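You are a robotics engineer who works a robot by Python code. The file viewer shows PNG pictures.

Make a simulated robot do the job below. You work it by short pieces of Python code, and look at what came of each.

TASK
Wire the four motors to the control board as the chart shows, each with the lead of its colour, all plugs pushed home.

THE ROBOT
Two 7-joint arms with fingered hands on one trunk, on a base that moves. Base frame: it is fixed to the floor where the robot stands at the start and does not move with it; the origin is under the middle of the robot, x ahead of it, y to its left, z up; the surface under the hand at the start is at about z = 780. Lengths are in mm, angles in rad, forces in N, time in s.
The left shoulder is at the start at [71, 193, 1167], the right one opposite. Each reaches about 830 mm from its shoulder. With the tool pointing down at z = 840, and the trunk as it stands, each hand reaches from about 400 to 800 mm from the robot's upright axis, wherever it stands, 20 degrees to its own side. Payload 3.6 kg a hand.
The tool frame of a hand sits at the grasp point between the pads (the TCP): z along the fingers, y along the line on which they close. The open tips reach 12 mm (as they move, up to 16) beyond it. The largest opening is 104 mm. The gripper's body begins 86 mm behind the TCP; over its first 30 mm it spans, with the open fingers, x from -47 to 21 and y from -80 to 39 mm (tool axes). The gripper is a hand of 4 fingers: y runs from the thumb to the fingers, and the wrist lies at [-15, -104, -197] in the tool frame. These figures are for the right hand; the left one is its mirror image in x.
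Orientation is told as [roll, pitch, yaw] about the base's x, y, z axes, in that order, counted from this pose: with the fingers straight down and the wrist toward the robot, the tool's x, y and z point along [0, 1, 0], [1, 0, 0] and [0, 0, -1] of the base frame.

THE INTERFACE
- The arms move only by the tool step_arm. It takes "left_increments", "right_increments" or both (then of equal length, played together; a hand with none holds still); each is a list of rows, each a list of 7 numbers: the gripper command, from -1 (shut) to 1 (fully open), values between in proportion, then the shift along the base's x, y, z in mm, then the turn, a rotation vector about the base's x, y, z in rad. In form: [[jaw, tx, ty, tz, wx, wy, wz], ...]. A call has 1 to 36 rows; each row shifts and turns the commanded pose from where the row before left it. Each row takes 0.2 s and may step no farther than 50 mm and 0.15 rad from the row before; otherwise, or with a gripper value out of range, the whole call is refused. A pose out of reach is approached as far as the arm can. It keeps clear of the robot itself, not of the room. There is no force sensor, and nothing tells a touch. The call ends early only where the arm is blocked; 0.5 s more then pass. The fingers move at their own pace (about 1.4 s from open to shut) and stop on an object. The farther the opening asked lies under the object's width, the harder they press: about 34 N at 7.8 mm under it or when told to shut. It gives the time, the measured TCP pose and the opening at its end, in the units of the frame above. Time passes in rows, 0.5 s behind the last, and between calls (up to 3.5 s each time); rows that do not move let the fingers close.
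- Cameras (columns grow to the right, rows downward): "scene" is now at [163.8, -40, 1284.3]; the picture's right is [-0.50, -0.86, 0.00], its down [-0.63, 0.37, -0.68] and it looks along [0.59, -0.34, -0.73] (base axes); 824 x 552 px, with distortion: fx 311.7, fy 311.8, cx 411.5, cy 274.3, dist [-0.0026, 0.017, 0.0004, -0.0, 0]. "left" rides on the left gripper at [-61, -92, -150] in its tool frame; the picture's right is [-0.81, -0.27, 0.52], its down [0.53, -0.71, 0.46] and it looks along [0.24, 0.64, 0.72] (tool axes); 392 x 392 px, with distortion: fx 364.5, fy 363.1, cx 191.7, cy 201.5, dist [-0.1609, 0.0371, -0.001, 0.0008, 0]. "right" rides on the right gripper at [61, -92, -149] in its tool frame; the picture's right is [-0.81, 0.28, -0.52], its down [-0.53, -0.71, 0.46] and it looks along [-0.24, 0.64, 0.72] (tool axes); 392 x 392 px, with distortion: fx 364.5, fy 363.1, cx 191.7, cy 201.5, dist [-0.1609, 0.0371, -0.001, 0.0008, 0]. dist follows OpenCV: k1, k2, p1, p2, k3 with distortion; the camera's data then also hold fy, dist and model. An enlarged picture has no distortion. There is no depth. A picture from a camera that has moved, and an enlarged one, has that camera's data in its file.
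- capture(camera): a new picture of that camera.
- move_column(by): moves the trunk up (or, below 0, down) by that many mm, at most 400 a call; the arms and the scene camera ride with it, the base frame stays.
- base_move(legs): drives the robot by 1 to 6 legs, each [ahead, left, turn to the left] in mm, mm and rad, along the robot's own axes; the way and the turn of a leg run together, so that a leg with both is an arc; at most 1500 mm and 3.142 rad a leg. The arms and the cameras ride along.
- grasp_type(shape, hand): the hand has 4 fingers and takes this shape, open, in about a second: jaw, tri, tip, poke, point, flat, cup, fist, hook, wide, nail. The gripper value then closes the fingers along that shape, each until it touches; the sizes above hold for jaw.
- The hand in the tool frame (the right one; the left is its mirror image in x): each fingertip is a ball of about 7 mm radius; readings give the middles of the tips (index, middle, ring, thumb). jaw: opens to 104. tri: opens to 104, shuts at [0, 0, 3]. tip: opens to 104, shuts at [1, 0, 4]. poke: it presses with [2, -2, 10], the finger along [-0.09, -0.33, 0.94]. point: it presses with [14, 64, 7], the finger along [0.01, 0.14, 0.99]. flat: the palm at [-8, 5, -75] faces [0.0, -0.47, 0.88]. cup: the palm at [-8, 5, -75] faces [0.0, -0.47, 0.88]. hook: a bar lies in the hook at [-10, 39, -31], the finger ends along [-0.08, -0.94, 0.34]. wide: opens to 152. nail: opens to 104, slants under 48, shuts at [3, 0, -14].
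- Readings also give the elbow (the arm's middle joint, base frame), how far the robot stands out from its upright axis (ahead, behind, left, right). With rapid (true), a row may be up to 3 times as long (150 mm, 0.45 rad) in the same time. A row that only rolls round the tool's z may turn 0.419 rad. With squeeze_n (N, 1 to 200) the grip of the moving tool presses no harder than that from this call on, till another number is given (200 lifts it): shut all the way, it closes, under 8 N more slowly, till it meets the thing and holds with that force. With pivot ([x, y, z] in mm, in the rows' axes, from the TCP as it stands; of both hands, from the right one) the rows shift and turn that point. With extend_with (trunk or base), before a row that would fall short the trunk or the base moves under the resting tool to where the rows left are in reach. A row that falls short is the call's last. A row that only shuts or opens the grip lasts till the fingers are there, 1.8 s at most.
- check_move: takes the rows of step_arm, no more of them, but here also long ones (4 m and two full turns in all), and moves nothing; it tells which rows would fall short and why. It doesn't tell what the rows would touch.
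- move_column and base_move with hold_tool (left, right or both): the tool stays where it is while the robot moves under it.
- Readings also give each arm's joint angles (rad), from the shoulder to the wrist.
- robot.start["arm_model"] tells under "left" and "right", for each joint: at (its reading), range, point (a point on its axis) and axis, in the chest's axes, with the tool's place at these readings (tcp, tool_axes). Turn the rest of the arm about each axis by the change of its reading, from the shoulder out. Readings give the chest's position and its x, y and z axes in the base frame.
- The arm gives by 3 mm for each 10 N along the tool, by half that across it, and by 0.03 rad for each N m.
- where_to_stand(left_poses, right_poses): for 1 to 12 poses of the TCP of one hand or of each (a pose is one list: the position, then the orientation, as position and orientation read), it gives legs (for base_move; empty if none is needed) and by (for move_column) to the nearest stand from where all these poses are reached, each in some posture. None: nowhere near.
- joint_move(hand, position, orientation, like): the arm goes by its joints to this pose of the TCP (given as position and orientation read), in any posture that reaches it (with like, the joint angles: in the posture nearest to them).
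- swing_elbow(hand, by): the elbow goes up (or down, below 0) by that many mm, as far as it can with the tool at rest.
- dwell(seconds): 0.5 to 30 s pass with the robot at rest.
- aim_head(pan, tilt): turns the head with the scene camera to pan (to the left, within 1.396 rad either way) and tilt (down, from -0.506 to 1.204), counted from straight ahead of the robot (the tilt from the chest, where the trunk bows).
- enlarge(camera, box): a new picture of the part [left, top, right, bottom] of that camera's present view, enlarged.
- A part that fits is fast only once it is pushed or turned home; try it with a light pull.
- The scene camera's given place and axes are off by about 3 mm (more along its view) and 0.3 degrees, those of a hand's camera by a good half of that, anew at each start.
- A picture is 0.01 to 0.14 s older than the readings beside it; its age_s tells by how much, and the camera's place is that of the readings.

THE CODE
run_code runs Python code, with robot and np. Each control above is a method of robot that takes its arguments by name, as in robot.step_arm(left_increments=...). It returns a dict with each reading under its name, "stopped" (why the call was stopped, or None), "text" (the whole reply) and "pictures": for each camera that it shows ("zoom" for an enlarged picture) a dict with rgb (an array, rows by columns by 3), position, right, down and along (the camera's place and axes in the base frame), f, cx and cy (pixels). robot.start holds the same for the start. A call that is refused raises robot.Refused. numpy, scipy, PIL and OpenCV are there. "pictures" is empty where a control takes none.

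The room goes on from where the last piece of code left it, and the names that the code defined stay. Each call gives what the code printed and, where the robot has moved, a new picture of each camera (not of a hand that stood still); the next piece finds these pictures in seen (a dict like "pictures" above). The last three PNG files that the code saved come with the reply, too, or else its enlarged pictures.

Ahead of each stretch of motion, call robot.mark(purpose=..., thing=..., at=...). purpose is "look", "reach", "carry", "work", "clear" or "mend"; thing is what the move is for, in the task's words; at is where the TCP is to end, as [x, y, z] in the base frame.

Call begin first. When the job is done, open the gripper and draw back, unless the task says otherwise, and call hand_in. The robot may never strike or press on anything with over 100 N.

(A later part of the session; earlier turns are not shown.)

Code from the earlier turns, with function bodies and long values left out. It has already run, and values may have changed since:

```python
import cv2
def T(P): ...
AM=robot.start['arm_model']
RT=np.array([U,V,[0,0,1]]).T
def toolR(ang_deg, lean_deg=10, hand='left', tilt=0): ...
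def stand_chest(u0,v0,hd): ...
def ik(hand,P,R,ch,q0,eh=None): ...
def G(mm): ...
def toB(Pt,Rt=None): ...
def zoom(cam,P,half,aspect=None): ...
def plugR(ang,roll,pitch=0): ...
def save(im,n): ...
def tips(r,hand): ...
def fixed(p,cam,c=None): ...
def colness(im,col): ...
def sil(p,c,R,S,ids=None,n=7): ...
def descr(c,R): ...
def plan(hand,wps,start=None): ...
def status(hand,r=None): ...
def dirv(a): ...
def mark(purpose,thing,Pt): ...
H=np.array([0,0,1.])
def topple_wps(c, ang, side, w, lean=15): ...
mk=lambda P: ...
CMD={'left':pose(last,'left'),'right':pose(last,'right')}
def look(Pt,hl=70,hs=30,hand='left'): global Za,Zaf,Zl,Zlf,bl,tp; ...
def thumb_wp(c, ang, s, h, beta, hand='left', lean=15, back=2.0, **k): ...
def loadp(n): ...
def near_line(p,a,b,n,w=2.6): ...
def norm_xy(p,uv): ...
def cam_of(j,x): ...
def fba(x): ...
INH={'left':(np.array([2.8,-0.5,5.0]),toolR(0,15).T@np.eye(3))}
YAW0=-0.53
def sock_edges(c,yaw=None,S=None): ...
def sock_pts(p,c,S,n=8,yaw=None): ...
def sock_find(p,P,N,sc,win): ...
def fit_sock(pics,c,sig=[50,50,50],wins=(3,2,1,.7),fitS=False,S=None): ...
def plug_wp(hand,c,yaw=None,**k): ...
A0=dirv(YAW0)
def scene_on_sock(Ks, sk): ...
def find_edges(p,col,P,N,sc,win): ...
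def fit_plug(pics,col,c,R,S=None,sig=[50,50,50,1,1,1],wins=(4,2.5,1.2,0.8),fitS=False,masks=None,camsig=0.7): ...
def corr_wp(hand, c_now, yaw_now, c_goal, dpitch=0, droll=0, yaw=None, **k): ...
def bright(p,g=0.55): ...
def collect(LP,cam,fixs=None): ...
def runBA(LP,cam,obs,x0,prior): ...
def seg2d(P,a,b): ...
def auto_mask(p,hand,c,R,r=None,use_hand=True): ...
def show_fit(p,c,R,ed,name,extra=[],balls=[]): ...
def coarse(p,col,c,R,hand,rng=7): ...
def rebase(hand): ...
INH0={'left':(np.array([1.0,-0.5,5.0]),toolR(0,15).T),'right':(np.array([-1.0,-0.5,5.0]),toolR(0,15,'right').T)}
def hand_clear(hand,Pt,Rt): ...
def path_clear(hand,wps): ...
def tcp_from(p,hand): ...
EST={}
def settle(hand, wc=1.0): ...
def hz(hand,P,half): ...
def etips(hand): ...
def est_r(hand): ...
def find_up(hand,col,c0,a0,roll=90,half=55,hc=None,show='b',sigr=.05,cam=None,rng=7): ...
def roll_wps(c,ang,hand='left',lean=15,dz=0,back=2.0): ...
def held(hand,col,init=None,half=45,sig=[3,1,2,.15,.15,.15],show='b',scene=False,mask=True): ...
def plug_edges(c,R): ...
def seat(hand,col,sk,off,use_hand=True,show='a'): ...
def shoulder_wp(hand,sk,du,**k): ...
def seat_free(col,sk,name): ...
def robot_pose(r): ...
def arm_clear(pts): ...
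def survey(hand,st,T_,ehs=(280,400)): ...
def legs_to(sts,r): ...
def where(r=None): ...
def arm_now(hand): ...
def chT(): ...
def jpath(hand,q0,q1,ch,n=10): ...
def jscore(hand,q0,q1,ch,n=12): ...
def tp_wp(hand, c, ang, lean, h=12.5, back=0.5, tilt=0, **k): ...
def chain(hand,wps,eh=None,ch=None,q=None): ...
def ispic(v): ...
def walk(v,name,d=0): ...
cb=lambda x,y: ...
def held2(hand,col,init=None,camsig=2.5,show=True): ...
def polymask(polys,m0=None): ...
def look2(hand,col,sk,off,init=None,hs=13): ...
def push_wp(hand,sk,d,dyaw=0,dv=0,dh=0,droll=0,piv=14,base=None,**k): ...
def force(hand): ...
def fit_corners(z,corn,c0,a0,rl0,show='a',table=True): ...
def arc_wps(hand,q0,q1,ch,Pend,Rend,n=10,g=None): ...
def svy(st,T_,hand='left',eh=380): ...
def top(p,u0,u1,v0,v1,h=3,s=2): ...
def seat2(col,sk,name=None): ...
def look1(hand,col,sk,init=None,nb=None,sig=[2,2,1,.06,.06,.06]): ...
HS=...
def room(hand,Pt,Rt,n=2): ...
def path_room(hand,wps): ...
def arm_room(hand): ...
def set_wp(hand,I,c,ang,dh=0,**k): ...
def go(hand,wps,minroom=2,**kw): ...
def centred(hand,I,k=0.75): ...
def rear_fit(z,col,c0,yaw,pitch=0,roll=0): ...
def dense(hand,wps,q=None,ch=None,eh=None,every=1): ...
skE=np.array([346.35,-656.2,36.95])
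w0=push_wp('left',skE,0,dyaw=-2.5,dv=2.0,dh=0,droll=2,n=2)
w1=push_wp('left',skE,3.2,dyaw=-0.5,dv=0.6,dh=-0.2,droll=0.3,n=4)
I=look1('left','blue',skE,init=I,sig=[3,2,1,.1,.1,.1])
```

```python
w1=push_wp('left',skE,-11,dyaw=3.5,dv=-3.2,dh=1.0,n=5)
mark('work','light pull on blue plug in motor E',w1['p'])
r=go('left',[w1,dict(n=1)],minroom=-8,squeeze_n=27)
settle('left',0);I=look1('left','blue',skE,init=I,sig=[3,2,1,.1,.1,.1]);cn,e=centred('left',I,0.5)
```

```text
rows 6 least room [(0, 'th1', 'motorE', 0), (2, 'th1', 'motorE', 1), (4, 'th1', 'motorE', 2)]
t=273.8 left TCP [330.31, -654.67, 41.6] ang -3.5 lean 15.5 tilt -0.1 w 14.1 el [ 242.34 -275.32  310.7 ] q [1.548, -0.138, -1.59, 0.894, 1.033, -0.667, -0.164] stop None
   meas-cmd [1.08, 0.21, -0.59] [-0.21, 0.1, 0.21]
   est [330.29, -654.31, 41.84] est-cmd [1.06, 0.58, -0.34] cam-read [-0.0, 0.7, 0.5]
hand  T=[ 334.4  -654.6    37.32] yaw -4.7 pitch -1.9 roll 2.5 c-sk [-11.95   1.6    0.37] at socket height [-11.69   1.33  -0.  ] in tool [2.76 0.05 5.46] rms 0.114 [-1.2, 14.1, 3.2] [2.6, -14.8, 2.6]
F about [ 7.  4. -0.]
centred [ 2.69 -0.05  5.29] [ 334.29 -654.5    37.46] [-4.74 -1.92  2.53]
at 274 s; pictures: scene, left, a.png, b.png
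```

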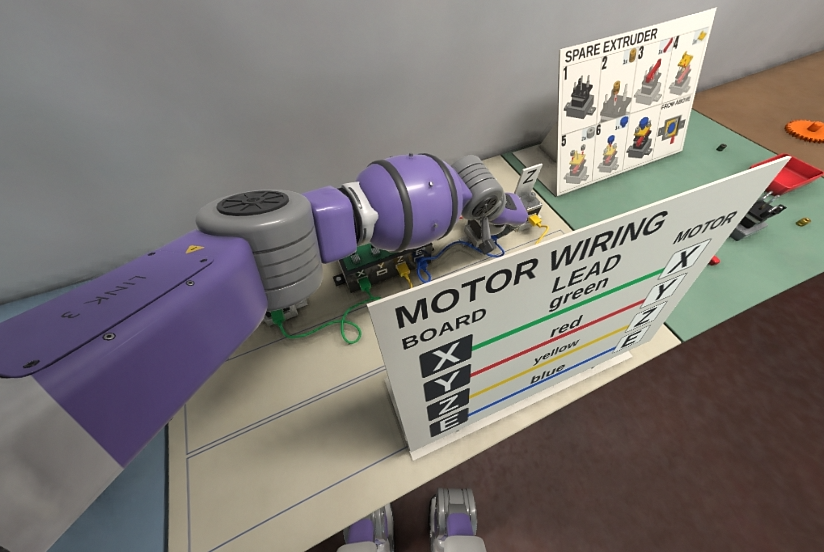

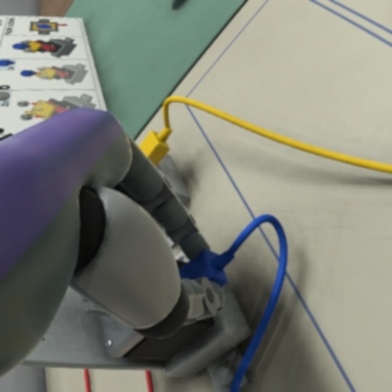

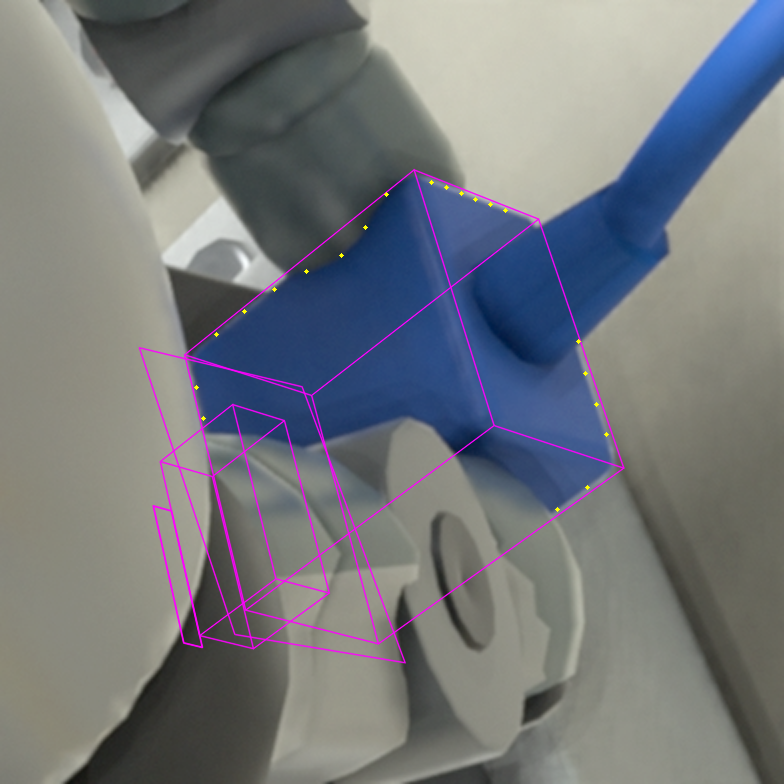

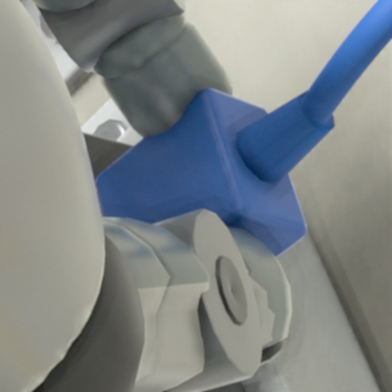

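```python
chH=chT();ch_lo=stand_chest(-116,-260,-21.5);print(chH[0],ch_lo[0]);print(np.round(chH[1],3),np.round(ch_lo[1],3))
cR1=np.array([513.1,-470.3,0]);cR2=np.array([551.9,-478.5,0]);Gp=np.array([493,-320,0.])
INHs=INH['left'];INH['left']=(np.array([2,-0.5,5.]),INH0['left'][1])
skY=np.array([350,-98,36.95]);skB=np.array([347.8,-411.3,36.95])
TT={'near-15':tp_wp('left',cR1,79,-15),'near0':tp_wp('left',cR1,79,0),'near-5t':tp_wp('left',cR1,79,-5,tilt=-8),'far-15':tp_wp('left',cR2,79,-15,tilt=-12),'G-15':tp_wp('left',Gp,85,-15),'Gstart':thumb_wp(Gp,85,3.3,23,25),'Gend':roll_wps(Gp,85)[-1],
 'gap':dict(p=np.array([380,-290,100.]),R=toolR(45,15,'left',0)),'front':dict(p=np.array([300,-250,85.]),R=toolR(20,15,'left',0)),'front2':dict(p=np.array([300,-160,75.]),R=toolR(5,15,'left',0)),'mY':plug_wp('left',skY-A0*30),'mYin':plug_wp('left',skY-A0*5),'bY':plug_wp('left',skB-A0*30)}
def svy2(ch,TT,eh=None,q0=None):
    for k,w in TT.items():
        q,e,pts=ik('left',np.array(w['p'],float),w['R'],ch,np.array([1.5,0.4,-1.6,1.4,0.9,-1.0,0.8]) if q0 is None else q0,eh);hc=hand_clear('left',np.array(w['p'],float),w['R'])
        print('  %-8s e %4.1f'%(k,e),q,'el',np.round(pts[3]),'d %.0f'%np.linalg.norm(pts[5]-pts[1]),'arm %.0f'%arm_clear(pts),hc[0],round(hc[1]),room('left',np.array(w['p'],float),w['R'],2))
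svy2(chH,TT);print();svy2(ch_lo,TT);INH['left']=INHs
print(AM['left']['range'])
```

```text
[ -79.81 -278.2   446.5 ] [ -65.94 -279.72  397.3 ]
[[ 0.85  0.37  0.37]
 [-0.34  0.93 -0.15]
 [-0.4  -0.    0.92]] [[ 0.82  0.37  0.44]
 [-0.32  0.93 -0.17]
 [-0.47  0.    0.88]]
  near-15  e  0.0 [ 1.45  0.29 -1.41  1.01  0.6  -0.79  1.3 ] el [ 280. -149.  288.] d 553 arm 210 wrist 260 [(26, 'bulb', 'board'), (32, 'palm1', 'wall')]
  near0    e  0.0 [ 1.55  0.14 -1.56  0.87  0.62 -0.97  1.26] el [ 278. -199.  308.] d 569 arm 179 wrist 251 [(23, 'bulb', 'board'), (34, 'bulb', 'sinks')]
  near-5t  e  0.0 [ 1.46  0.24 -1.49  1.06  0.34 -0.93  1.45] el [ 276. -164.  286.] d 548 arm 200 wrist 232 [(12, 'bulb', 'board'), (24, 'bulb', 'sinks')]
  far-15   e  0.0 [ 1.4   0.23 -1.36  0.89  0.27 -0.64  1.43] el [ 269. -164.  274.] d 567 arm 200 wrist 269 [(13, 'ix2', 'wall'), (13, 'palm1', 'wall')]
  G-15     e  0.0 [ 1.29  0.74 -1.32  1.53  0.48 -0.87  1.45] el [262.  -2. 285.] d 474 arm 270 wrist 245 [(4, 'flange', 'plateX'), (4, 'wrist', 'plateX')]
  Gstart   e  0.0 [ 1.61  0.26 -1.54  0.76  1.05 -1.29  0.76] el [ 297. -164.  329.] d 579 arm 205 wrist 315 [(6, 'palm1', 'wall'), (24, 'ix3', 'wall')]
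  Gend     e  0.0 [ 1.5   0.48 -1.61  1.37  0.48 -1.33  1.38] el [291. -93. 304.] d 501 arm 240 wrist 214 [(-10, 'bulb', 'board'), (7, 'bulb', 'sinks')]
  gap      e  0.0 [ 1.54  0.94 -1.57  2.15  0.47 -1.2   0.94] el [270.  42. 350.] d 336 arm 184 cam 116 [(42, 'th1', 'plateX'), (44, 'c4', 'plateX')]
  front    e  0.0 [ 1.44  1.21 -1.65  2.38  0.41 -0.87  0.61] el [222. 112. 366.] d 279 arm 206 cam 131 [(54, 'th1', 'motorX'), (59, 'ix1', 'motorX')]
  front2   e  0.0 [ 1.44  1.53 -1.71  2.29  0.9  -0.41 -0.18] el [154. 170. 414.] d 302 arm 278 palm 215 [(45, 'ix1', 'motorX'), (47, 'th1', 'motorY')]
  mY       e  0.0 [ 1.4   1.59 -1.75  2.07  1.74 -0.28 -1.18] el [140. 178. 421.] d 358 arm 278 palm 280 [(18, 'c2', 'motorY'), (22, 'c4', 'gearY')]
  mYin     e  0.0 [ 1.34  1.54 -1.65  1.99  1.86 -0.33 -1.28] el [151. 172. 415.] d 377 arm 278 palm 296 [(-3, 'th1', 'motorY'), (0, 'c4', 'gearY')]
  bY       e  0.0 [ 1.59  0.67 -1.78  1.92  0.64 -0.69  0.34] el [295. -35. 333.] d 393 arm 173 cam 98 [(20, 'c2', 'board'), (25, 'th1', 'board')]

  near-15  e  0.0 [ 1.58  0.36 -1.37  1.23  0.6  -0.95  1.33] el [ 302. -127.  252.] d 523 arm 223 wrist 260 [(26, 'bulb', 'board'), (32, 'palm1', 'wall')]
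  near0    e  0.0 [ 1.68  0.22 -1.5   1.11  0.62 -1.14  1.28] el [ 305. -175.  274.] d 541 arm 200 wrist 251 [(23, 'bulb', 'board'), (34, 'bulb', 'sinks')]
  near-5t  e  0.0 [ 1.58  0.31 -1.44  1.27  0.38 -1.1   1.42] el [ 300. -145.  250.] d 518 arm 215 wrist 232 [(12, 'bulb', 'board'), (24, 'bulb', 'sinks')]
  far-15   e  0.0 [ 1.52  0.32 -1.32  1.15  0.31 -0.82  1.41] el [ 293. -136.  235.] d 535 arm 219 wrist 269 [(13, 'ix2', 'wall'), (13, 'palm1', 'wall')]
  G-15     e  0.0 [ 1.42  0.81 -1.29  1.7   0.54 -1.01  1.45] el [277.  14. 254.] d 440 arm 259 wrist 245 [(4, 'flange', 'plateX'), (4, 'wrist', 'plateX')]
  Gstart   e  0.0 [ 1.76  0.37 -1.52  1.01  1.05 -1.42  0.86] el [ 321. -133.  300.] d 553 arm 221 wrist 315 [(6, 'palm1', 'wall'), (24, 'ix3', 'wall')]
  Gend     e  0.0 [ 1.63  0.54 -1.56  1.55  0.51 -1.47  1.36] el [310. -77. 270.] d 470 arm 241 wrist 214 [(-10, 'bulb', 'board'), (7, 'bulb', 'sinks')]
  gap      e  0.0 [ 1.68  0.96 -1.49  2.27  0.59 -1.32  0.91] el [284.  47. 315.] d 307 arm 184 cam 116 [(42, 'th1', 'plateX'), (44, 'c4', 'plateX')]
  front    e  0.0 [ 1.58  1.26 -1.56  2.51  0.56 -0.98  0.56] el [229. 120. 331.] d 242 arm 206 cam 131 [(54, 'th1', 'motorX'), (59, 'ix1', 'motorX')]
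  front2   e  0.0 [ 1.5   1.64 -1.55  2.42  1.06 -0.52 -0.26] el [143. 182. 384.] d 266 arm 260 palm 215 [(45, 'ix1', 'motorX'), (47, 'th1', 'motorY')]
  mY       e  0.0 [ 1.6   1.71 -1.74  2.21  1.69 -0.41 -1.08] el [120. 190. 391.] d 322 arm 260 palm 280 [(18, 'c2', 'motorY'), (22, 'c4', 'gearY')]
  mYin     e  0.0 [ 1.61  1.66 -1.7   2.13  1.77 -0.44 -1.14] el [134. 185. 384.] d 343 arm 260 palm 296 [(-3, 'th1', 'motorY'), (0, 'c4', 'gearY')]
  bY       e  0.0 [ 1.71  0.71 -1.69  2.06  0.72 -0.83  0.31] el [310. -26. 297.] d 360 arm 173 cam 98 [(20, 'c2', 'board'), (25, 'th1', 'board')]
[[-1.15192, 2.96706], [-0.40143, 2.56563], [-2.56563, 2.56563], [0.03491, 2.51327], [-2.86234, 2.86234], [-2.00713, 2.00713], [-3.00197, 3.00197]]
at 274 s; pictures: none, as the robot has not moved
```

```python
print(HS)
for ang in (70,80,90,100):
  for u in (470,480,490,500):
    o=[]
    for v in (-320,-300,-285,-270,-250):
        c=np.array([u,v,0.]);ws=[thumb_wp(c,ang,3.3,42,25)]+roll_wps(c,ang)+[tp_wp('left',c,ang,5)]
        m=min(room('left',w['p']+np.array([0,0,7 if i in (9,10) else 0]),w['R'],1)[0] for i,w in enumerate(ws));o.append('%d:%3d %s/%s'%(v,*m))
    print(ang,u,' | '.join(o))
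```

```text
[('bulb', (0, -45, -75), 26), ('palm1', (12, 12, -102), 33), ('palm2', (12, -20, -107), 35), ('palm3', (12, -47, -112), 34), ('flange', (15, -68, -150), 44), ('wrist', (15, -104, -197), 58), ('cam', (-61, -92, -158), 28), ('brk', (-35, -85, -160), 15), ('ix1', (0, 20, -15), 9), ('ix2', (0, 29, -40), 11), ('ix3', (0, 30, -70), 13), ('c1', (10, 22, -40), 11), ('c2', (26, 22, -45), 11), ('c3', (10, 0, -45), 10), ('c4', (26, 0, -50), 10), ('th1', (0, -25, -12), 11), ('th2', (0, -33, -40), 13)]
70 470 -320: -2 bulb/board | -300: 10 flange/plateX | -285: -3 flange/plateX | -270:-13 flange/plateX | -250:-18 flange/plateX
70 480 -320: -2 bulb/board | -300: 12 flange/plateX | -285:  1 flange/plateX | -270: -8 flange/plateX | -250:-16 flange/plateX
70 490 -320: -1 bulb/board | -300: 15 bulb/board | -285:  6 flange/plateX | -270: -2 flange/plateX | -250:-13 flange/plateX
70 500 -320:  3 bulb/board | -300:  7 palm1/wall | -285:  7 palm1/wall | -270:  5 flange/plateX | -250: -8 flange/plateX
80 470 -320: -7 bulb/board | -300:  6 bulb/board | -285:  6 flange/plateX | -270: -6 flange/plateX | -250:-17 flange/plateX
80 480 -320: -7 bulb/board | -300:  6 bulb/board | -285:  8 flange/plateX | -270: -3 flange/plateX | -250:-13 flange/plateX
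80 490 -320: -6 bulb/board | -300:  7 bulb/board | -285: 11 palm1/wall | -270:  2 flange/plateX | -250: -7 flange/plateX
80 500 -320:  0 bulb/board | -300:  1 palm1/wall | -285:  1 palm1/wall | -270:  1 palm1/wall | -250:  0 flange/plateX
90 470 -320:-11 bulb/sinks | -300: -2 bulb/board | -285: 10 bulb/board | -270:  3 flange/plateX | -250:-12 flange/plateX
90 480 -320: -9 bulb/board | -300: -2 bulb/board | -285: 10 bulb/board | -270:  5 flange/plateX | -250: -9 flange/plateX
90 490 -320: -5 bulb/board | -300:  1 bulb/board | -285:  7 palm1/wall | -270:  7 palm1/wall | -250: -4 flange/plateX
90 500 -320: -3 palm1/wall | -300: -3 palm1/wall | -285: -3 palm1/wall | -270: -3 palm1/wall | -250: -3 palm1/wall
100 470 -320:-13 bulb/sinks | -300: -7 bulb/board | -285:  3 bulb/board | -270: 14 flange/plateX | -250: -3 flange/plateX
100 480 -320: -8 bulb/board | -300: -6 bulb/board | -285:  3 bulb/board | -270: 15 flange/plateX | -250: -1 flange/plateX
100 490 -320: -2 bulb/board | -300: -1 bulb/board | -285:  5 palm1/wall | -270:  5 palm1/wall | -250:  4 flange/plateX
100 500 -320: -5 palm1/wall | -300: -5 palm1/wall | -285: -5 palm1/wall | -270: -5 palm1/wall | -250: -5 palm1/wall
at 274 s; pictures: none, as the robot has not moved
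```

```python
for ang in (90,105,120,135,148):
  for u in (235,255,275):
    o=[]
    for v in (-180,-150,-120,-90):
        c=np.array([u,v,0.]);ws=[thumb_wp(c,ang,3.3,42,25)]+roll_wps(c,ang)
        m=min(room('left',w['p']+np.array([0,0,7 if i in (9,10) else 0]),w['R'],1)[0] for i,w in enumerate(ws))
        q,e,pts=ik('left',ws[-1]['p']+7*H,ws[-1]['R'],chH,np.array([1.39,.72,-1.83,2.17,.7,-1.9,2.5]))
        o.append('%d:%3d %s/%s e%.0f el%.0f q7 %.1f a%.0f'%(v,*m,e,pts[3][2],q[6],arm_clear(pts)))
    print(ang,u,' | '.join(o))
```

```text
90 235 -180: 26 palm1/motorX e0 el318 q7 2.2 a121 | -150: 28 palm1/motorX e0 el327 q7 2.1 a151 | -120: 29 palm1/motorY e0 el337 q7 2.1 a180 | -90: 26 palm1/motorY e0 el348 q7 2.0 a210
90 255 -180:  9 palm1/gearX e0 el326 q7 2.1 a127 | -150: 14 ix3/motorX e0 el335 q7 2.1 a155 | -120: 16 palm1/motorY e0 el344 q7 2.0 a184 | -90:  9 palm1/gearY e0 el354 q7 2.0 a213
90 275 -180:-10 ix3/motorX e0 el333 q7 2.1 a135 | -150:  0 ix3/motorX e0 el341 q7 2.0 a162 | -120:  7 c2/motorY e0 el350 q7 2.0 a190 | -90:-10 ix3/motorY e0 el359 q7 1.9 a218
105 235 -180: 25 palm1/motorX e0 el304 q7 2.3 a99 | -150: 32 palm1/motorY e0 el313 q7 2.3 a127 | -120: 24 palm1/motorY e0 el324 q7 2.3 a156 | -90: 24 palm1/motorY e0 el336 q7 2.2 a185
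105 255 -180:  7 ix3/motorX e0 el312 q7 2.3 a108 | -150: 21 palm1/motorY e0 el321 q7 2.3 a134 | -120:  7 ix3/motorY e0 el331 q7 2.2 a162 | -90:  7 palm1/gearY e0 el343 q7 2.2 a190
105 275 -180:-11 ix3/motorX e0 el320 q7 2.2 a119 | -150: 12 c2/motorY e0 el328 q7 2.2 a143 | -120:-10 ix3/motorY e0 el338 q7 2.2 a169 | -90:-13 ix3/motorY e0 el348 q7 2.1 a197
120 235 -180: 30 palm1/motorX e0 el296 q7 2.5 a89 | -150: 27 palm1/motorY e0 el302 q7 2.5 a114 | -120: 26 palm1/motorY e0 el314 q7 2.4 a140 | -90: 26 palm1/motorY e0 el326 q7 2.4 a168
120 255 -180: 17 ix3/motorX e0 el301 q7 2.4 a103 | -150: 13 ix3/motorY e0 el310 q7 2.4 a125 | -120:  9 ix3/motorY e0 el321 q7 2.4 a149 | -90:  9 ix3/motorY e0 el333 q7 2.4 a176
120 275 -180:  6 ix3/motorX e0 el308 q7 2.4 a119 | -150:  2 ix3/motorY e0 el317 q7 2.4 a138 | -120:-11 ix3/motorY e0 el327 q7 2.3 a160 | -90:-10 ix3/motorY e0 el338 q7 2.3 a185
135 235 -180: 37 palm1/motorY e0 el298 q7 2.7 a98 | -150: 32 palm1/motorY e0 el298 q7 2.7 a116 | -120: 32 palm1/motorY e0 el306 q7 2.6 a139 | -90: 35 palm1/motorY e0 el320 q7 2.6 a163
135 255 -180: 23 palm1/motorY e0 el296 q7 2.6 a115 | -150: 16 ix3/motorY e0 el302 q7 2.6 a131 | -120: 16 ix3/motorY e0 el313 q7 2.6 a151 | -90: 21 palm1/motorY e0 el326 q7 2.5 a174
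135 275 -180: 15 palm1/motorY e0 el299 q7 2.5 a133 | -150: -4 ix3/motorY e0 el309 q7 2.5 a147 | -120: -4 ix3/motorY e0 el319 q7 2.5 a165 | -90:  7 ix3/motorY e0 el331 q7 2.5 a186
148 235 -180: 41 palm1/motorY e0 el296 q7 2.8 a116 | -150: 39 palm1/motorY e0 el297 q7 2.8 a130 | -120: 39 palm1/motorY e0 el303 q7 2.7 a149 | -90: 46 palm1/motorY e0 el316 q7 2.7 a171
148 255 -180: 25 palm1/motorY e0 el296 q7 2.8 a135 | -150: 23 palm1/motorY e0 el297 q7 2.7 a147 | -120: 23 palm1/motorY e0 el309 q7 2.7 a163 | -90: 32 palm1/motorY e0 el322 q7 2.7 a183
148 275 -180:  9 ix3/motorY e0 el295 q7 2.7 a153 | -150:  5 ix3/motorY e0 el303 q7 2.7 a164 | -120:  5 ix3/motorY e0 el314 q7 2.6 a179 | -90: 18 palm1/motorY e0 el326 q7 2.6 a197
at 274 s; pictures: none, as the robot has not moved
```

```python
rel=[dict(d=A0*2.0+np.array([0,0.5,0]),g=G(24),n=1),dict(n=2),dict(d=np.array([-9,0,24.]),n=2)]
hov=tp_wp('left',cR1,79,-3,h=45)
mid=[dict(p=np.array([320,-620,95.]),R=toolR(5,14,'left',0),n=2),dict(p=np.array([370,-550,120.]),R=toolR(28,10,'left',0),n=4),dict(p=np.array([480,-485,115.]),R=toolR(65,2,'left',0),n=6),dict(hov,n=3)]
dense('left',rel+mid+[tp_wp('left',cR1,79,-3,n=2)])
print(robot.check_move(left_increments=plan('left',rel+mid+[tp_wp('left',cR1,79,-3,n=2)],CMD['left']))['text'])
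```

```text
0 [ 331. -654.   42.] e 0.0 [ 1.55 -0.14 -1.59  0.89  1.04 -0.67 -0.18] arm 115 cam 127 [(7, 'th1', 'motorE')]
1 [ 331. -654.   42.] e 0.0 [ 1.55 -0.14 -1.59  0.89  1.04 -0.67 -0.18] arm 115 cam 127 [(7, 'th1', 'motorE')]
2 [ 331. -654.   42.] e 0.0 [ 1.55 -0.14 -1.59  0.89  1.04 -0.67 -0.18] arm 115 cam 127 [(7, 'th1', 'motorE')]
3 [ 327. -654.   54.] e 0.0 [ 1.57 -0.12 -1.59  0.95  1.02 -0.7  -0.13] arm 119 cam 120 [(11, 'th1', 'motorE')]
4 [ 322. -654.   66.] e 0.0 [ 1.59 -0.1  -1.58  1.01  1.   -0.73 -0.09] arm 123 cam 112 [(18, 'th1', 'motorE')]
5 [ 321. -637.   81.] e 0.0 [ 1.6  -0.03 -1.57  1.16  0.9  -0.81  0.09] arm 142 cam 102 [(31, 'ix1', 'motorE')]
6 [ 320. -620.   95.] e 0.0 [ 1.61  0.03 -1.55  1.29  0.83 -0.89  0.24] arm 147 cam 92 [(39, 'ix1', 'gearE')]
7 [ 332. -603.  101.] e 0.0 [ 1.61  0.08 -1.53  1.35  0.79 -0.94  0.35] arm 153 cam 96 [(28, 'c2', 'plateE')]
8 [ 345. -585.  108.] e 0.0 [ 1.61  0.13 -1.51  1.4   0.75 -1.    0.44] arm 158 cam 102 [(30, 'c2', 'plateE')]
9 [ 357. -568.  114.] e 0.0 [ 1.61  0.18 -1.49  1.45  0.72 -1.05  0.53] arm 164 cam 108 [(35, 'ix2', 'plateE')]
10 [ 370. -550.  120.] e 0.0 [ 1.61  0.22 -1.47  1.48  0.71 -1.11  0.61] arm 169 cam 116 [(47, 'th1', 'sinks')]
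11 [ 388. -539.  119.] e 0.0 [ 1.6   0.24 -1.44  1.47  0.68 -1.13  0.68] arm 177 cam 132 [(42, 'th1', 'sinks')]
12 [ 407. -528.  118.] e 0.0 [ 1.59  0.25 -1.42  1.44  0.66 -1.14  0.75] arm 184 wrist 146 [(39, 'th1', 'sinks')]
13 [ 425. -518.  117.] e 0.0 [ 1.59  0.26 -1.4   1.41  0.65 -1.16  0.82] arm 192 wrist 160 [(38, 'th1', 'sinks')]
14 [ 443. -507.  117.] e 0.0 [ 1.58  0.27 -1.38  1.37  0.64 -1.18  0.88] arm 200 wrist 174 [(39, 'th1', 'sinks')]
15 [ 462. -496.  116.] e 0.0 [ 1.58  0.27 -1.36  1.33  0.63 -1.19  0.94] arm 207 wrist 189 [(45, 'th1', 'sinks')]
16 [ 480. -485.  115.] e 0.0 [ 1.58  0.27 -1.34  1.27  0.62 -1.21  0.99] arm 207 wrist 204 [(56, 'th1', 'sinks')]
17 [ 491. -480.   93.] e 0.0 [ 1.55  0.26 -1.34  1.2   0.58 -1.17  1.06] arm 204 wrist 216 [(45, 'th1', 'board')]
18 [ 502. -475.   71.] e 0.0 [ 1.51  0.24 -1.33  1.12  0.55 -1.12  1.12] arm 200 wrist 230 [(44, 'th1', 'board')]
19 [ 513. -471.   48.] e 0.0 [ 1.49  0.21 -1.32  1.02  0.52 -1.07  1.18] arm 194 wrist 244 [(36, 'palm1', 'wall')]
20 [ 513. -471.   32.] e 0.0 [ 1.47  0.19 -1.33  0.97  0.51 -1.03  1.18] arm 190 wrist 248 [(33, 'bulb', 'board')]
21 [ 513. -471.   16.] e 0.0 [ 1.45  0.16 -1.34  0.91  0.49 -0.98  1.18] arm 186 wrist 252 [(24, 'bulb', 'board')]
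every row is in reach
left fingertips at the last pose, as now bent (base frame): [[865.0, -406.0, 792.0], [853.0, -390.0, 853.0], [856.0, -372.0, 860.0], [839.0, -395.0, 793.0]]
at 274 s; pictures: scene
```

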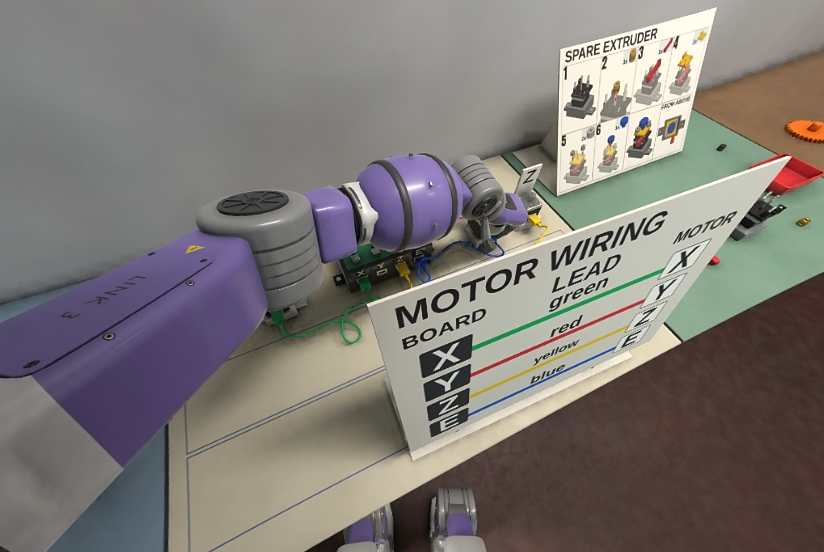

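```python
mark('clear','blue plug in motor E',T(CMD['left'][0])+np.array([-7,0,24.]))
r=go('left',rel,minroom=-5)
mark('reach','red lead, nearer plug',tp_wp('left',cR1,79,-3)['p'])
r=go('left',mid+[dict(n=1)],squeeze_n=15)
settle('left',1);arm_room('left')
c1,a1=find_up('left','red',cR1,79,roll=90,half=50,show='a')
seat2('blue',np.array([344.5,-654.8,36.95]),'b')
```

```text
rows 5 least room [(7, 'th1', 'motorE', 0), (7, 'th1', 'motorE', 1), (7, 'th1', 'motorE', 2)]
t=275.9 left TCP [323.31, -653.74, 64.5] ang -3.6 lean 15.5 tilt -0.1 w 25.3 el [ 250.68 -268.11  322.2 ] q [1.583, -0.103, -1.576, 1.004, 1.0, -0.728, -0.094] stop None
   meas-cmd [1.08, 0.66, -1.69] [-0.21, 0.1, 0.1]
rows 16 least room [(28, 'c2', 'plateE', 2), (30, 'c2', 'plateE', 3), (31, 'ix1', 'motorE', 0)]
t=279.3 left TCP [513.8, -469.37, 46.4] ang 79.2 lean -3.2 tilt 0.1 w 25.3 el [ 279.29 -177.05  300.6 ] q [1.491, 0.206, -1.333, 1.016, 0.524, -1.066, 1.19] stop None
   meas-cmd [0.77, 1.25, -1.9] [-0.16, -0.03, 0.24]
   est [513.86, -470.05, 47.84] est-cmd [0.82, 0.57, -0.45] cam-read [0.9, -0.8, 2.4]
arm room [(92, 'fore', 'plateX'), (104, 'fore', 'sinks')] hand [(35, 'palm1', 'wall')]
plug left T=[ 514.17 -468.87    9.8 ] yaw 77.0 pitch 1.7 roll 92.2 18 0.020 [0.08 0.08]
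sock [ 344.73 -654.99   36.95] S [21.  14.4] n 19 rms 0.077 sd [0.04 0.06 0.  ]
blue T=[ 332.36 -653.5    36.95] yaw -2.4 pitch -1.0 roll 1.3 c-sk [-12.37   1.5    0.  ] 35 0.126
at 279 s; pictures: scene, left, a.png, b.png
```

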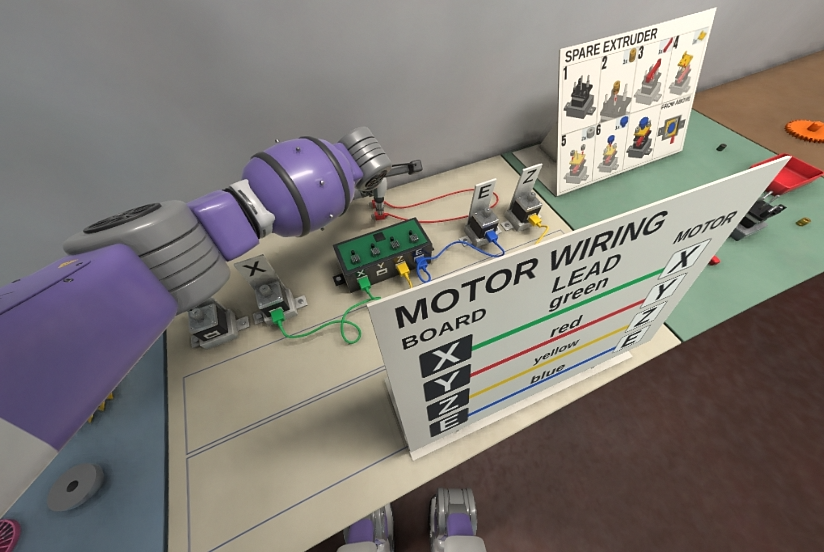

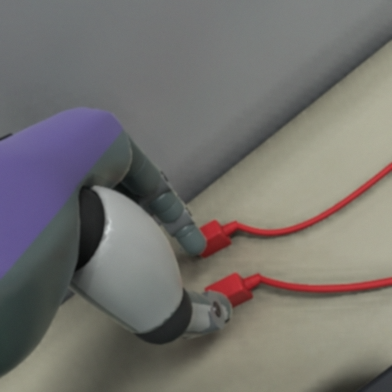

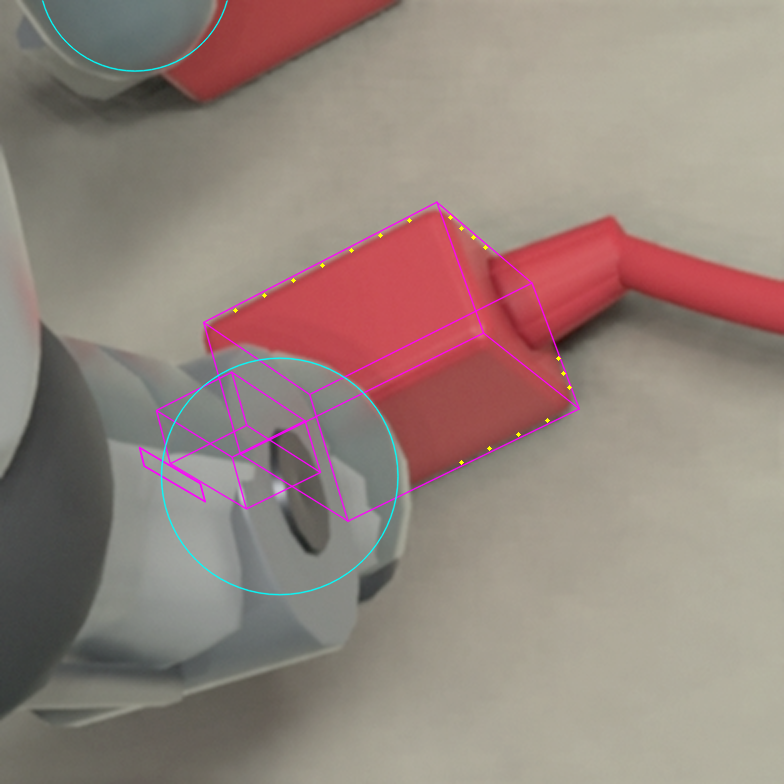

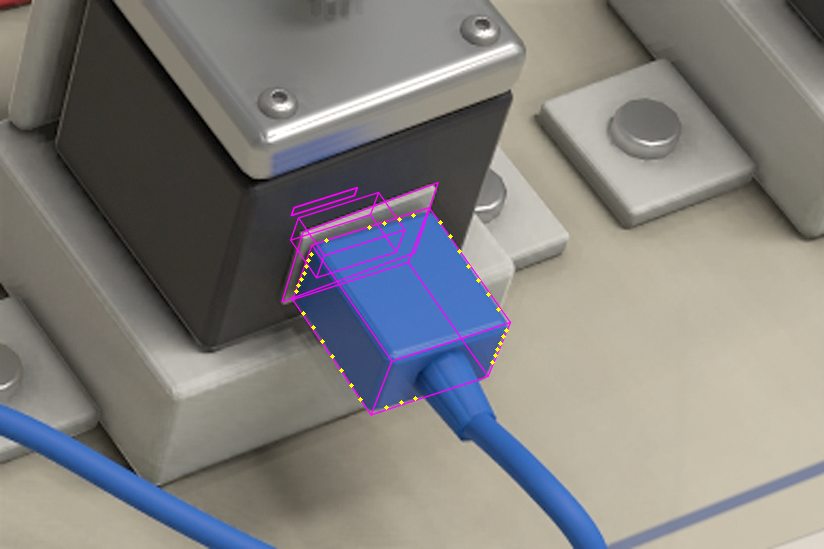

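```python
SC={'gX':('green',[348,-205]),'bX':('green',[346.5,-371]),'bZ':('yellow',[346,-451]),'mZ':('yellow',[343.7,-764]),'bE':('blue',[345.7,-490.6]),'mE':('blue',[344.5,-654.8])}
def seat3(k):
    col,s=SC[k];sk_=np.array(list(s)+[36.95]);z=fixed(zoom('scene',toB(sk_-A0*8),11),'scene');c0=toB(sk_-A0*11.5);R0_=RT@plugR(YAW0,0);c=coarse(z,col,c0,R0_,'left',5)
    c,R,S,i2=fit_plug([z],col,c,R0_,sig=[5,5,.01,.1,.1,.1],wins=(2.5,2,1.2,.7,.5),masks=[auto_mask(z,'left',c,R0_,None,False)],fitS=True)
    s_=T(fit_sock([z],toB(sk_+[0,0,.25]),sig=[50,50,.001],wins=(1.5,1,.7)));f=T(c+R[:,0]*S[0]/2)
    print(k,descr(c,R),'S',S,'front-sock',f-s_,i2['n'],'%.3f'%i2['rms']);return bright(z,.7)
ims=[seat3(k) for k in SC]
save(np.vstack([np.hstack([cv2.resize(ims[i],(600,400),interpolation=cv2.INTER_AREA) for i in (1,2)]),np.hstack([cv2.resize(ims[i],(600,400),interpolation=cv2.INTER_AREA) for i in (4,0)])]),'a')
save(np.hstack([cv2.resize(ims[i],(700,467),interpolation=cv2.INTER_AREA) for i in (5,3)]),'b')
```

```text
sock [ 347.71 -206.62   37.2 ] S [21.  14.4] n 22 rms 0.072 sd [0.04 0.03 0.  ]
gX T=[ 336.12 -206.87   36.95] yaw -0.3 pitch -0.5 roll -0.7 S [21.22 18.5  11.6 ] front-sock [-0.98 -0.31 -0.16] 36 0.042
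sock [ 346.63 -370.96   37.2 ] S [21.  14.4] n 23 rms 0.060 sd [0.04 0.03 0.  ]
bX T=[ 334.74 -370.87   36.95] yaw -1.2 pitch -0.2 roll -1.6 S [20.82 18.55 12.17] front-sock [-1.47 -0.12 -0.22] 36 0.094
sock [ 346.03 -450.74   37.2 ] S [21.  14.4] n 22 rms 0.100 sd [0.04 0.04 0.  ]
bZ T=[ 333.99 -450.69   36.95] yaw 0.1 pitch -1.8 roll 0.6 S [20.82 18.57 12.39] front-sock [-1.63  0.07  0.07] 36 0.070
sock [ 343.79 -764.51   37.2 ] S [21.  14.4] n 19 rms 0.076 sd [0.04 0.08 0.  ]
mZ T=[ 331.68 -764.12   36.95] yaw 1.3 pitch -0.2 roll -1.3 S [21.33 18.3  11.52] front-sock [-1.45  0.63 -0.21] 36 0.041
sock [ 345.76 -490.59   37.2 ] S [21.  14.4] n 18 rms 0.077 sd [0.04 0.05 0.  ]
bE T=[ 333.31 -489.71   36.95] yaw -2.6 pitch -1.8 roll 1.6 S [21.03 18.45 11.92] front-sock [-1.96  0.41  0.08] 32 0.091
sock [ 344.57 -654.82   37.2 ] S [21.  14.4] n 19 rms 0.072 sd [0.04 0.06 0.  ]
mE T=[ 332.36 -653.52   36.95] yaw -3.7 pitch -0.9 roll 2.5 S [21.16 18.29 11.59] front-sock [-1.66  0.63 -0.08] 35 0.031
at 279 s; pictures: a.png, b.png
```

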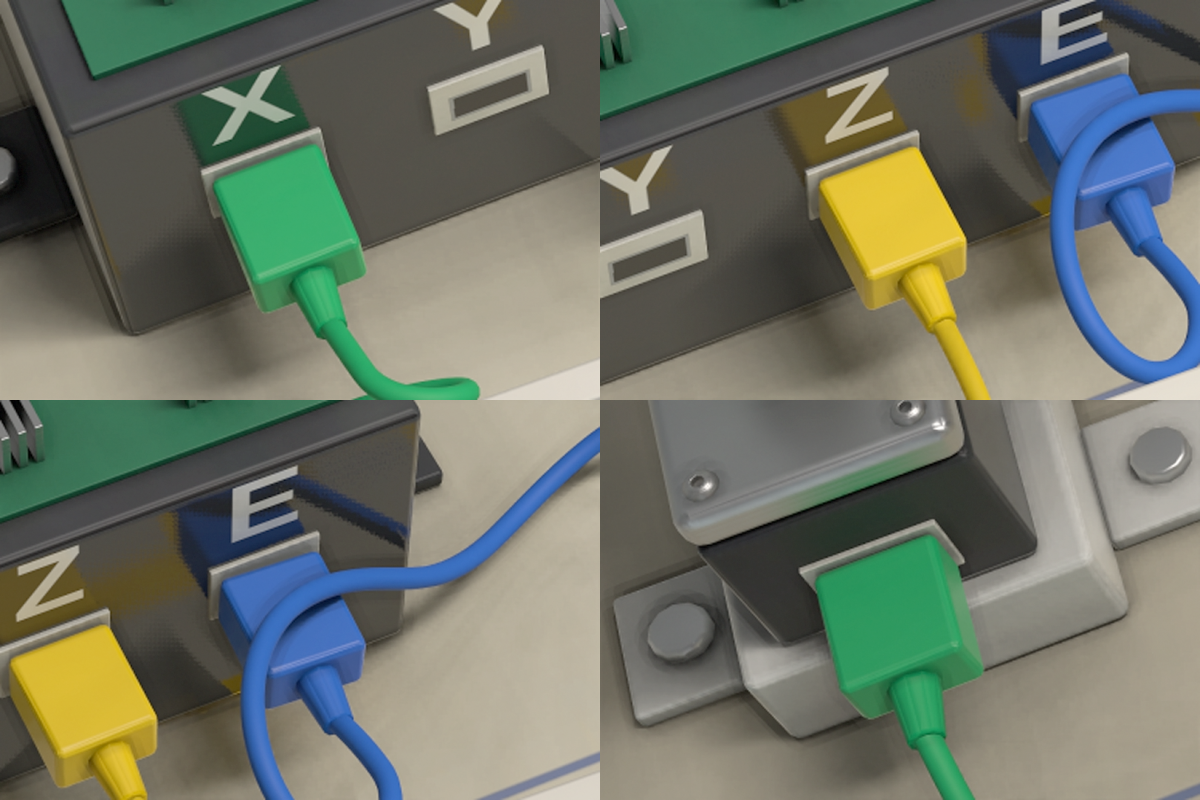

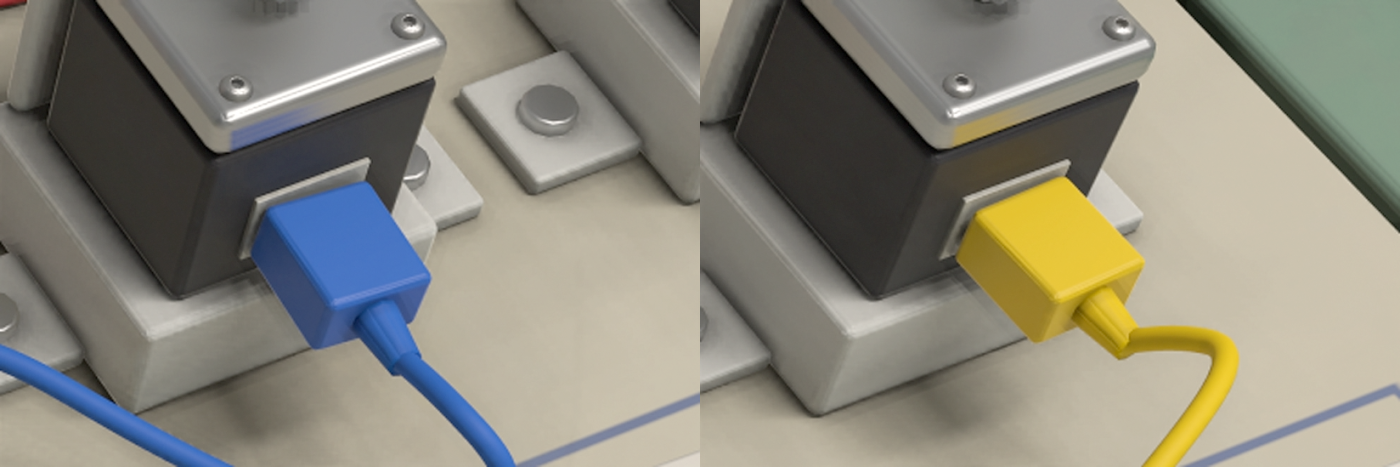

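```python
gp=tp_wp('left',c1,77,-3,back=1.0)
P1=np.array([238,-165,0.])
carR=[dict(p=np.array([512,-455,30.]),R=toolR(79,-3,'left',0),n=2),dict(p=np.array([503,-385,45.]),R=toolR(86,-2,'left',0),n=3),dict(p=np.array([478,-320,50.]),R=toolR(100,0,'left',0),n=3),dict(p=np.array([420,-296,50.]),R=toolR(112,3,'left',0),n=3),dict(p=np.array([345,-290,52.]),R=toolR(118,3,'left',3),n=3),dict(p=np.array([285,-268,55.]),R=toolR(118,0,'left',14),n=3),dict(p=np.array([250,-222,45.]),R=toolR(114,-3,'left',12),n=3),tp_wp('left',P1,112,-3,h=22,n=3),tp_wp('left',P1,112,-3,n=1)]
dense('left',[dict(gp,n=3)]+carR)
print(robot.check_move(left_increments=plan('left',[dict(gp,n=3)]+carR,CMD['left']))['text'])
```

```text
0 [ 514. -470.   37.] e 0.0 [ 1.48  0.2  -1.34  0.98  0.52 -1.03  1.17] arm 192 wrist 248 [(35, 'palm1', 'wall')]
1 [ 514. -470.   26.] e 0.0 [ 1.47  0.19 -1.35  0.95  0.52 -0.99  1.16] arm 190 wrist 251 [(31, 'bulb', 'board')]
2 [ 514. -470.   16.] e 0.0 [ 1.46  0.18 -1.35  0.91  0.52 -0.96  1.15] arm 188 wrist 255 [(25, 'bulb', 'board')]
3 [ 513. -462.   23.] e 0.0 [ 1.46  0.21 -1.35  0.98  0.51 -1.    1.17] arm 195 wrist 251 [(28, 'bulb', 'board')]
4 [ 512. -455.   30.] e 0.0 [ 1.46  0.24 -1.34  1.04  0.51 -1.04  1.2 ] arm 202 wrist 247 [(31, 'bulb', 'board')]
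5 [ 509. -432.   35.] e 0.0 [ 1.45  0.32 -1.34  1.16  0.49 -1.1   1.25] arm 216 wrist 240 [(32, 'bulb', 'board')]
6 [ 506. -408.   40.] e 0.0 [ 1.43  0.39 -1.33  1.26  0.48 -1.16  1.3 ] arm 228 wrist 234 [(34, 'bulb', 'board')]
7 [ 503. -385.   45.] e 0.0 [ 1.42  0.46 -1.32  1.35  0.47 -1.21  1.34] arm 238 wrist 227 [(35, 'th2', 'board')]
8 [ 495. -363.   47.] e 0.0 [ 1.4   0.5  -1.32  1.44  0.45 -1.3   1.42] arm 244 wrist 216 [(28, 'th2', 'board')]
9 [ 486. -342.   48.] e 0.0 [ 1.38  0.55 -1.31  1.51  0.43 -1.38  1.49] arm 249 wrist 207 [(22, 'th2', 'board')]
10 [ 478. -320.   50.] e 0.0 [ 1.37  0.59 -1.3   1.58  0.42 -1.46  1.56] arm 246 wrist 199 [(20, 'th2', 'board')]
11 [ 459. -312.   50.] e 0.0 [ 1.35  0.59 -1.3   1.64  0.41 -1.56  1.64] arm 233 wrist 181 [(12, 'th1', 'board')]
12 [ 439. -304.   50.] e 0.0 [ 1.32  0.59 -1.3   1.7   0.4  -1.66  1.72] arm 219 wrist 165 [(16, 'th1', 'board')]
13 [ 420. -296.   50.] e 0.0 [ 1.3   0.59 -1.3   1.75  0.39 -1.75  1.79] arm 205 wrist 149 [(22, 'th1', 'board')]
14 [ 395. -294.   51.] e 0.0 [ 1.27  0.6  -1.29  1.82  0.4  -1.82  1.85] arm 187 wrist 128 [(22, 'palm1', 'plateX')]
15 [ 370. -292.   51.] e 0.0 [ 1.24  0.6  -1.29  1.89  0.41 -1.89  1.91] arm 167 wrist 108 [(19, 'palm1', 'plateX')]
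16 [ 345. -290.   52.] e 0.0 [ 1.21  0.59 -1.28  1.96  0.41 -1.96  1.98] arm 147 wrist 87 [(24, 'palm1', 'plateX')]
17 [ 325. -283.   53.] e 0.0 [ 1.17  0.64 -1.25  2.04  0.46 -1.95  2.01] arm 138 wrist 78 [(25, 'c2', 'motorX')]
18 [ 305. -275.   54.] e 0.0 [ 1.13  0.69 -1.22  2.12  0.51 -1.93  2.03] arm 131 wrist 72 [(27, 'ix2', 'motorX')]
19 [ 285. -268.   55.] e 0.0 [ 1.09  0.74 -1.19  2.19  0.55 -1.91  2.06] arm 128 wrist 69 [(30, 'ix2', 'motorX')]
20 [ 273. -253.   52.] e 0.0 [ 1.05  0.8  -1.21  2.26  0.51 -1.88  2.08] arm 126 wrist 67 [(33, 'ix2', 'motorX')]
21 [ 262. -237.   48.] e 0.0 [ 1.01  0.86 -1.23  2.32  0.46 -1.85  2.09] arm 129 wrist 69 [(43, 'ix2', 'motorX')]
22 [ 250. -222.   45.] e 0.0 [ 0.97  0.92 -1.25  2.38  0.4  -1.81  2.11] arm 135 wrist 75 [(54, 'ix2', 'motorX')]
23 [ 246. -203.   38.] e 0.0 [ 0.94  0.96 -1.31  2.42  0.28 -1.81  2.12] arm 141 wrist 81 [(60, 'ix2', 'motorX')]
24 [ 242. -184.   32.] e 0.0 [ 0.9   1.   -1.36  2.44  0.15 -1.8   2.14] arm 149 wrist 89 [(67, 'ix2', 'motorX')]
25 [ 238. -165.   25.] e 0.0 [ 0.85  1.04 -1.42  2.45  0.01 -1.8   2.16] arm 160 cam 92 [(78, 'ix2', 'motorX')]
26 [ 238. -165.   16.] e 0.0 [ 0.84  1.03 -1.43  2.42 -0.   -1.78  2.17] arm 161 cam 94 [(77, 'ix3', 'motorY')]
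every row is in reach
left fingertips at the last pose, as now bent (base frame): [[621.0, -69.0, 792.0], [596.0, -64.0, 843.0], [587.0, -50.0, 849.0], [583.0, -80.0, 793.0]]
at 279 s; pictures: scene
```

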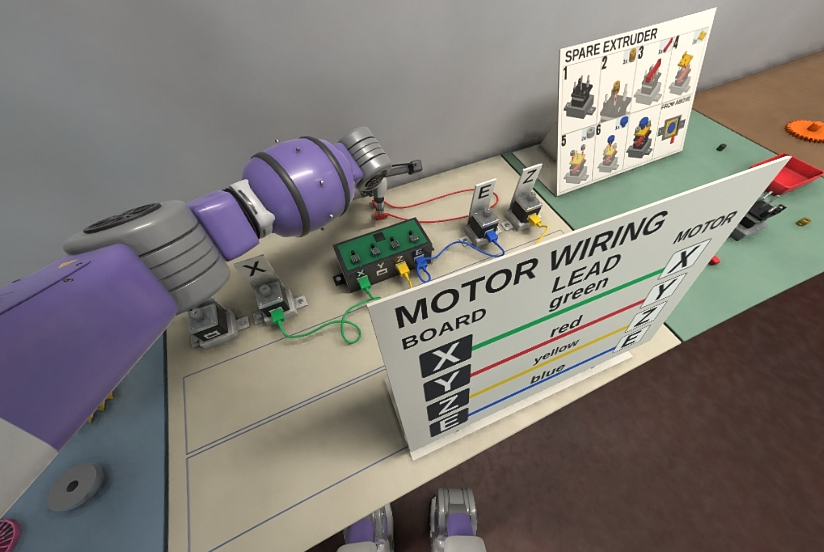

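```python
mark('reach','red lead, nearer plug',gp['p'])
r=go('left',[dict(gp,n=3),dict(n=1),dict(g=G(7),n=1),dict(n=3)],squeeze_n=15)
settle('left',0);P,R=EST['left']
IT=held('left','red',init=(R.T@(toB(c1+9.8*H)-P),R.T@RT@plugR(77,90)))
```

```text
rows 8 least room [(25, 'bulb', 'board', 2), (25, 'bulb', 'board', 3), (25, 'bulb', 'board', 4)]
t=282.2 left TCP [513.4, -470.51, 15.2] ang 76.8 lean -3.1 tilt -0.1 w 7.5 el [ 272.09 -182.16  288.6 ] q [1.449, 0.175, -1.34, 0.916, 0.511, -0.958, 1.143] stop None
   meas-cmd [-0.59, -0.83, -0.6] [-0.08, 0.08, -0.16]
   est [513.61, -469.68, 15.41] est-cmd [-0.38, -0.0, -0.39] cam-read [0.4, 1.7, 0.4]
held T=[ 515.28 -468.99    7.84] yaw 72.1 pitch 3.1 roll 95.5 in tool [1.45 1.46 7.5 ] n 19 rms 0.089 sd [0.77 0.13 1.19] [1.3  1.66 1.39]
tips [-1.1, 11.0, 4.5] [0.1, -12.5, 3.2] [10.98 12.2 ]
at 282 s; pictures: scene, left, b.png
```

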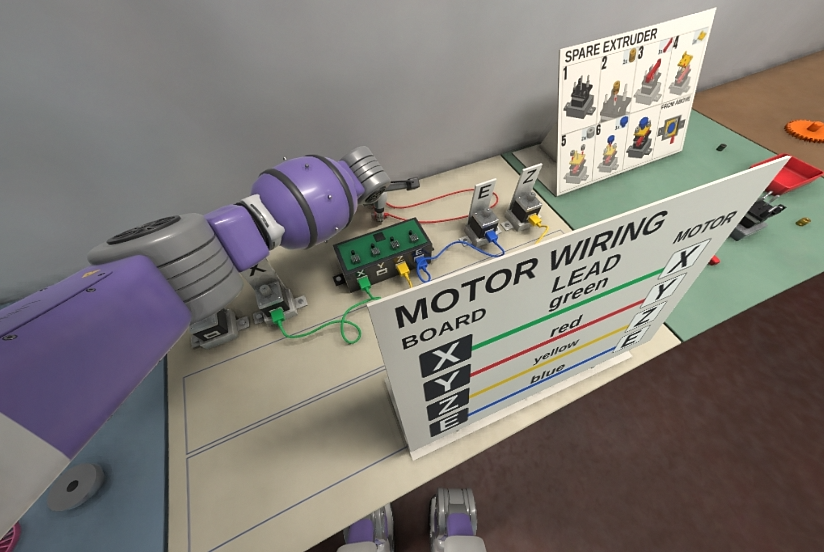

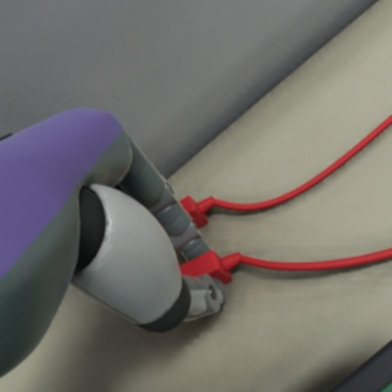

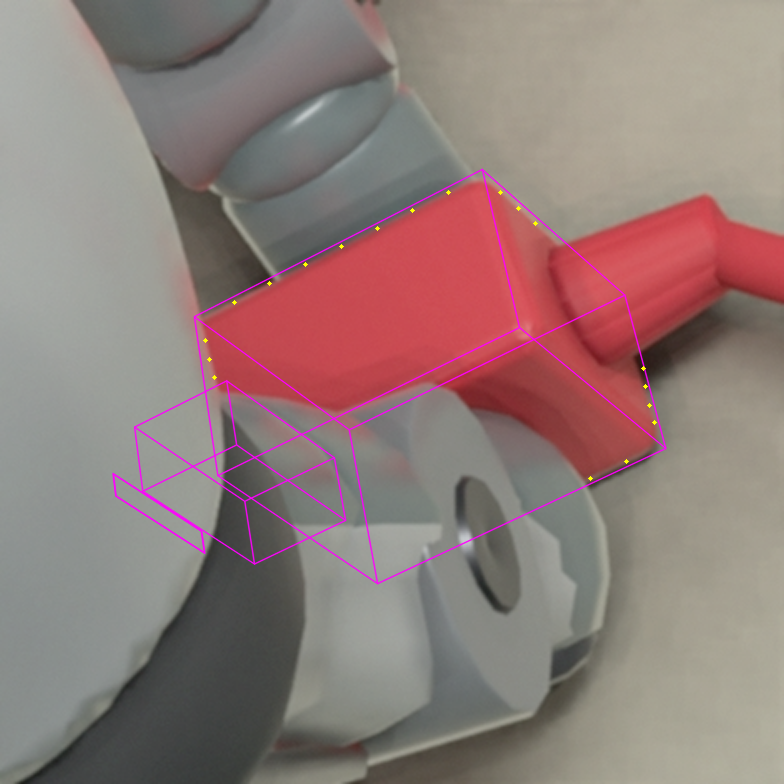

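```python
carR[2]=dict(p=np.array([484,-308,50.]),R=toolR(100,0,'left',0),n=3);carR[3]=dict(p=np.array([420,-293,50.]),R=toolR(112,3,'left',0),n=3)
mark('carry','red lead, nearer plug to the front',carR[-1]['p'])
r=go('left',carR[:5],squeeze_n=15)
settle('left',1);arm_room('left');IT=held('left','red',init=IT)
zs=zoom('scene',toB(np.array([490,-520,10.])),50);save(bright(zs,.7),'a')
```

```text
rows 14 least room [(18, 'palm1', 'plateX', 12), (20, 'palm1', 'plateX', 11), (22, 'th1', 'board', 8)]
t=285.5 left TCP [344.33, -290.49, 50.9] ang 118.0 lean 2.9 tilt -3.1 w 7.4 el [257.62 -40.77 255.1 ] q [1.223, 0.595, -1.297, 1.96, 0.428, -1.957, 1.998] stop None
   meas-cmd [-0.67, -0.49, -1.1] [-0.16, 0.02, 0.21]
   est [344.47, -290.56, 51.8] est-cmd [-0.53, -0.56, -0.2] cam-read [-0.2, -0.7, 1.6]
arm room [(86, 'fore', 'chart'), (112, 'fore', 'plateX')] hand [(25, 'palm1', 'plateX')]
held T=[ 344.89 -287.83   42.95] yaw 119.1 pitch -4.2 roll 100.8 in tool [1.75 2.12 8.85] n 17 rms 0.130 sd [0.54 0.83 1.5 ] [2.37 1.89 1.79]
tips [-1.3, 10.4, 3.6] [-1.9, -11.5, 2.8] [47.6  49.51]
at 287 s; pictures: scene, left, b.png, a.png
```

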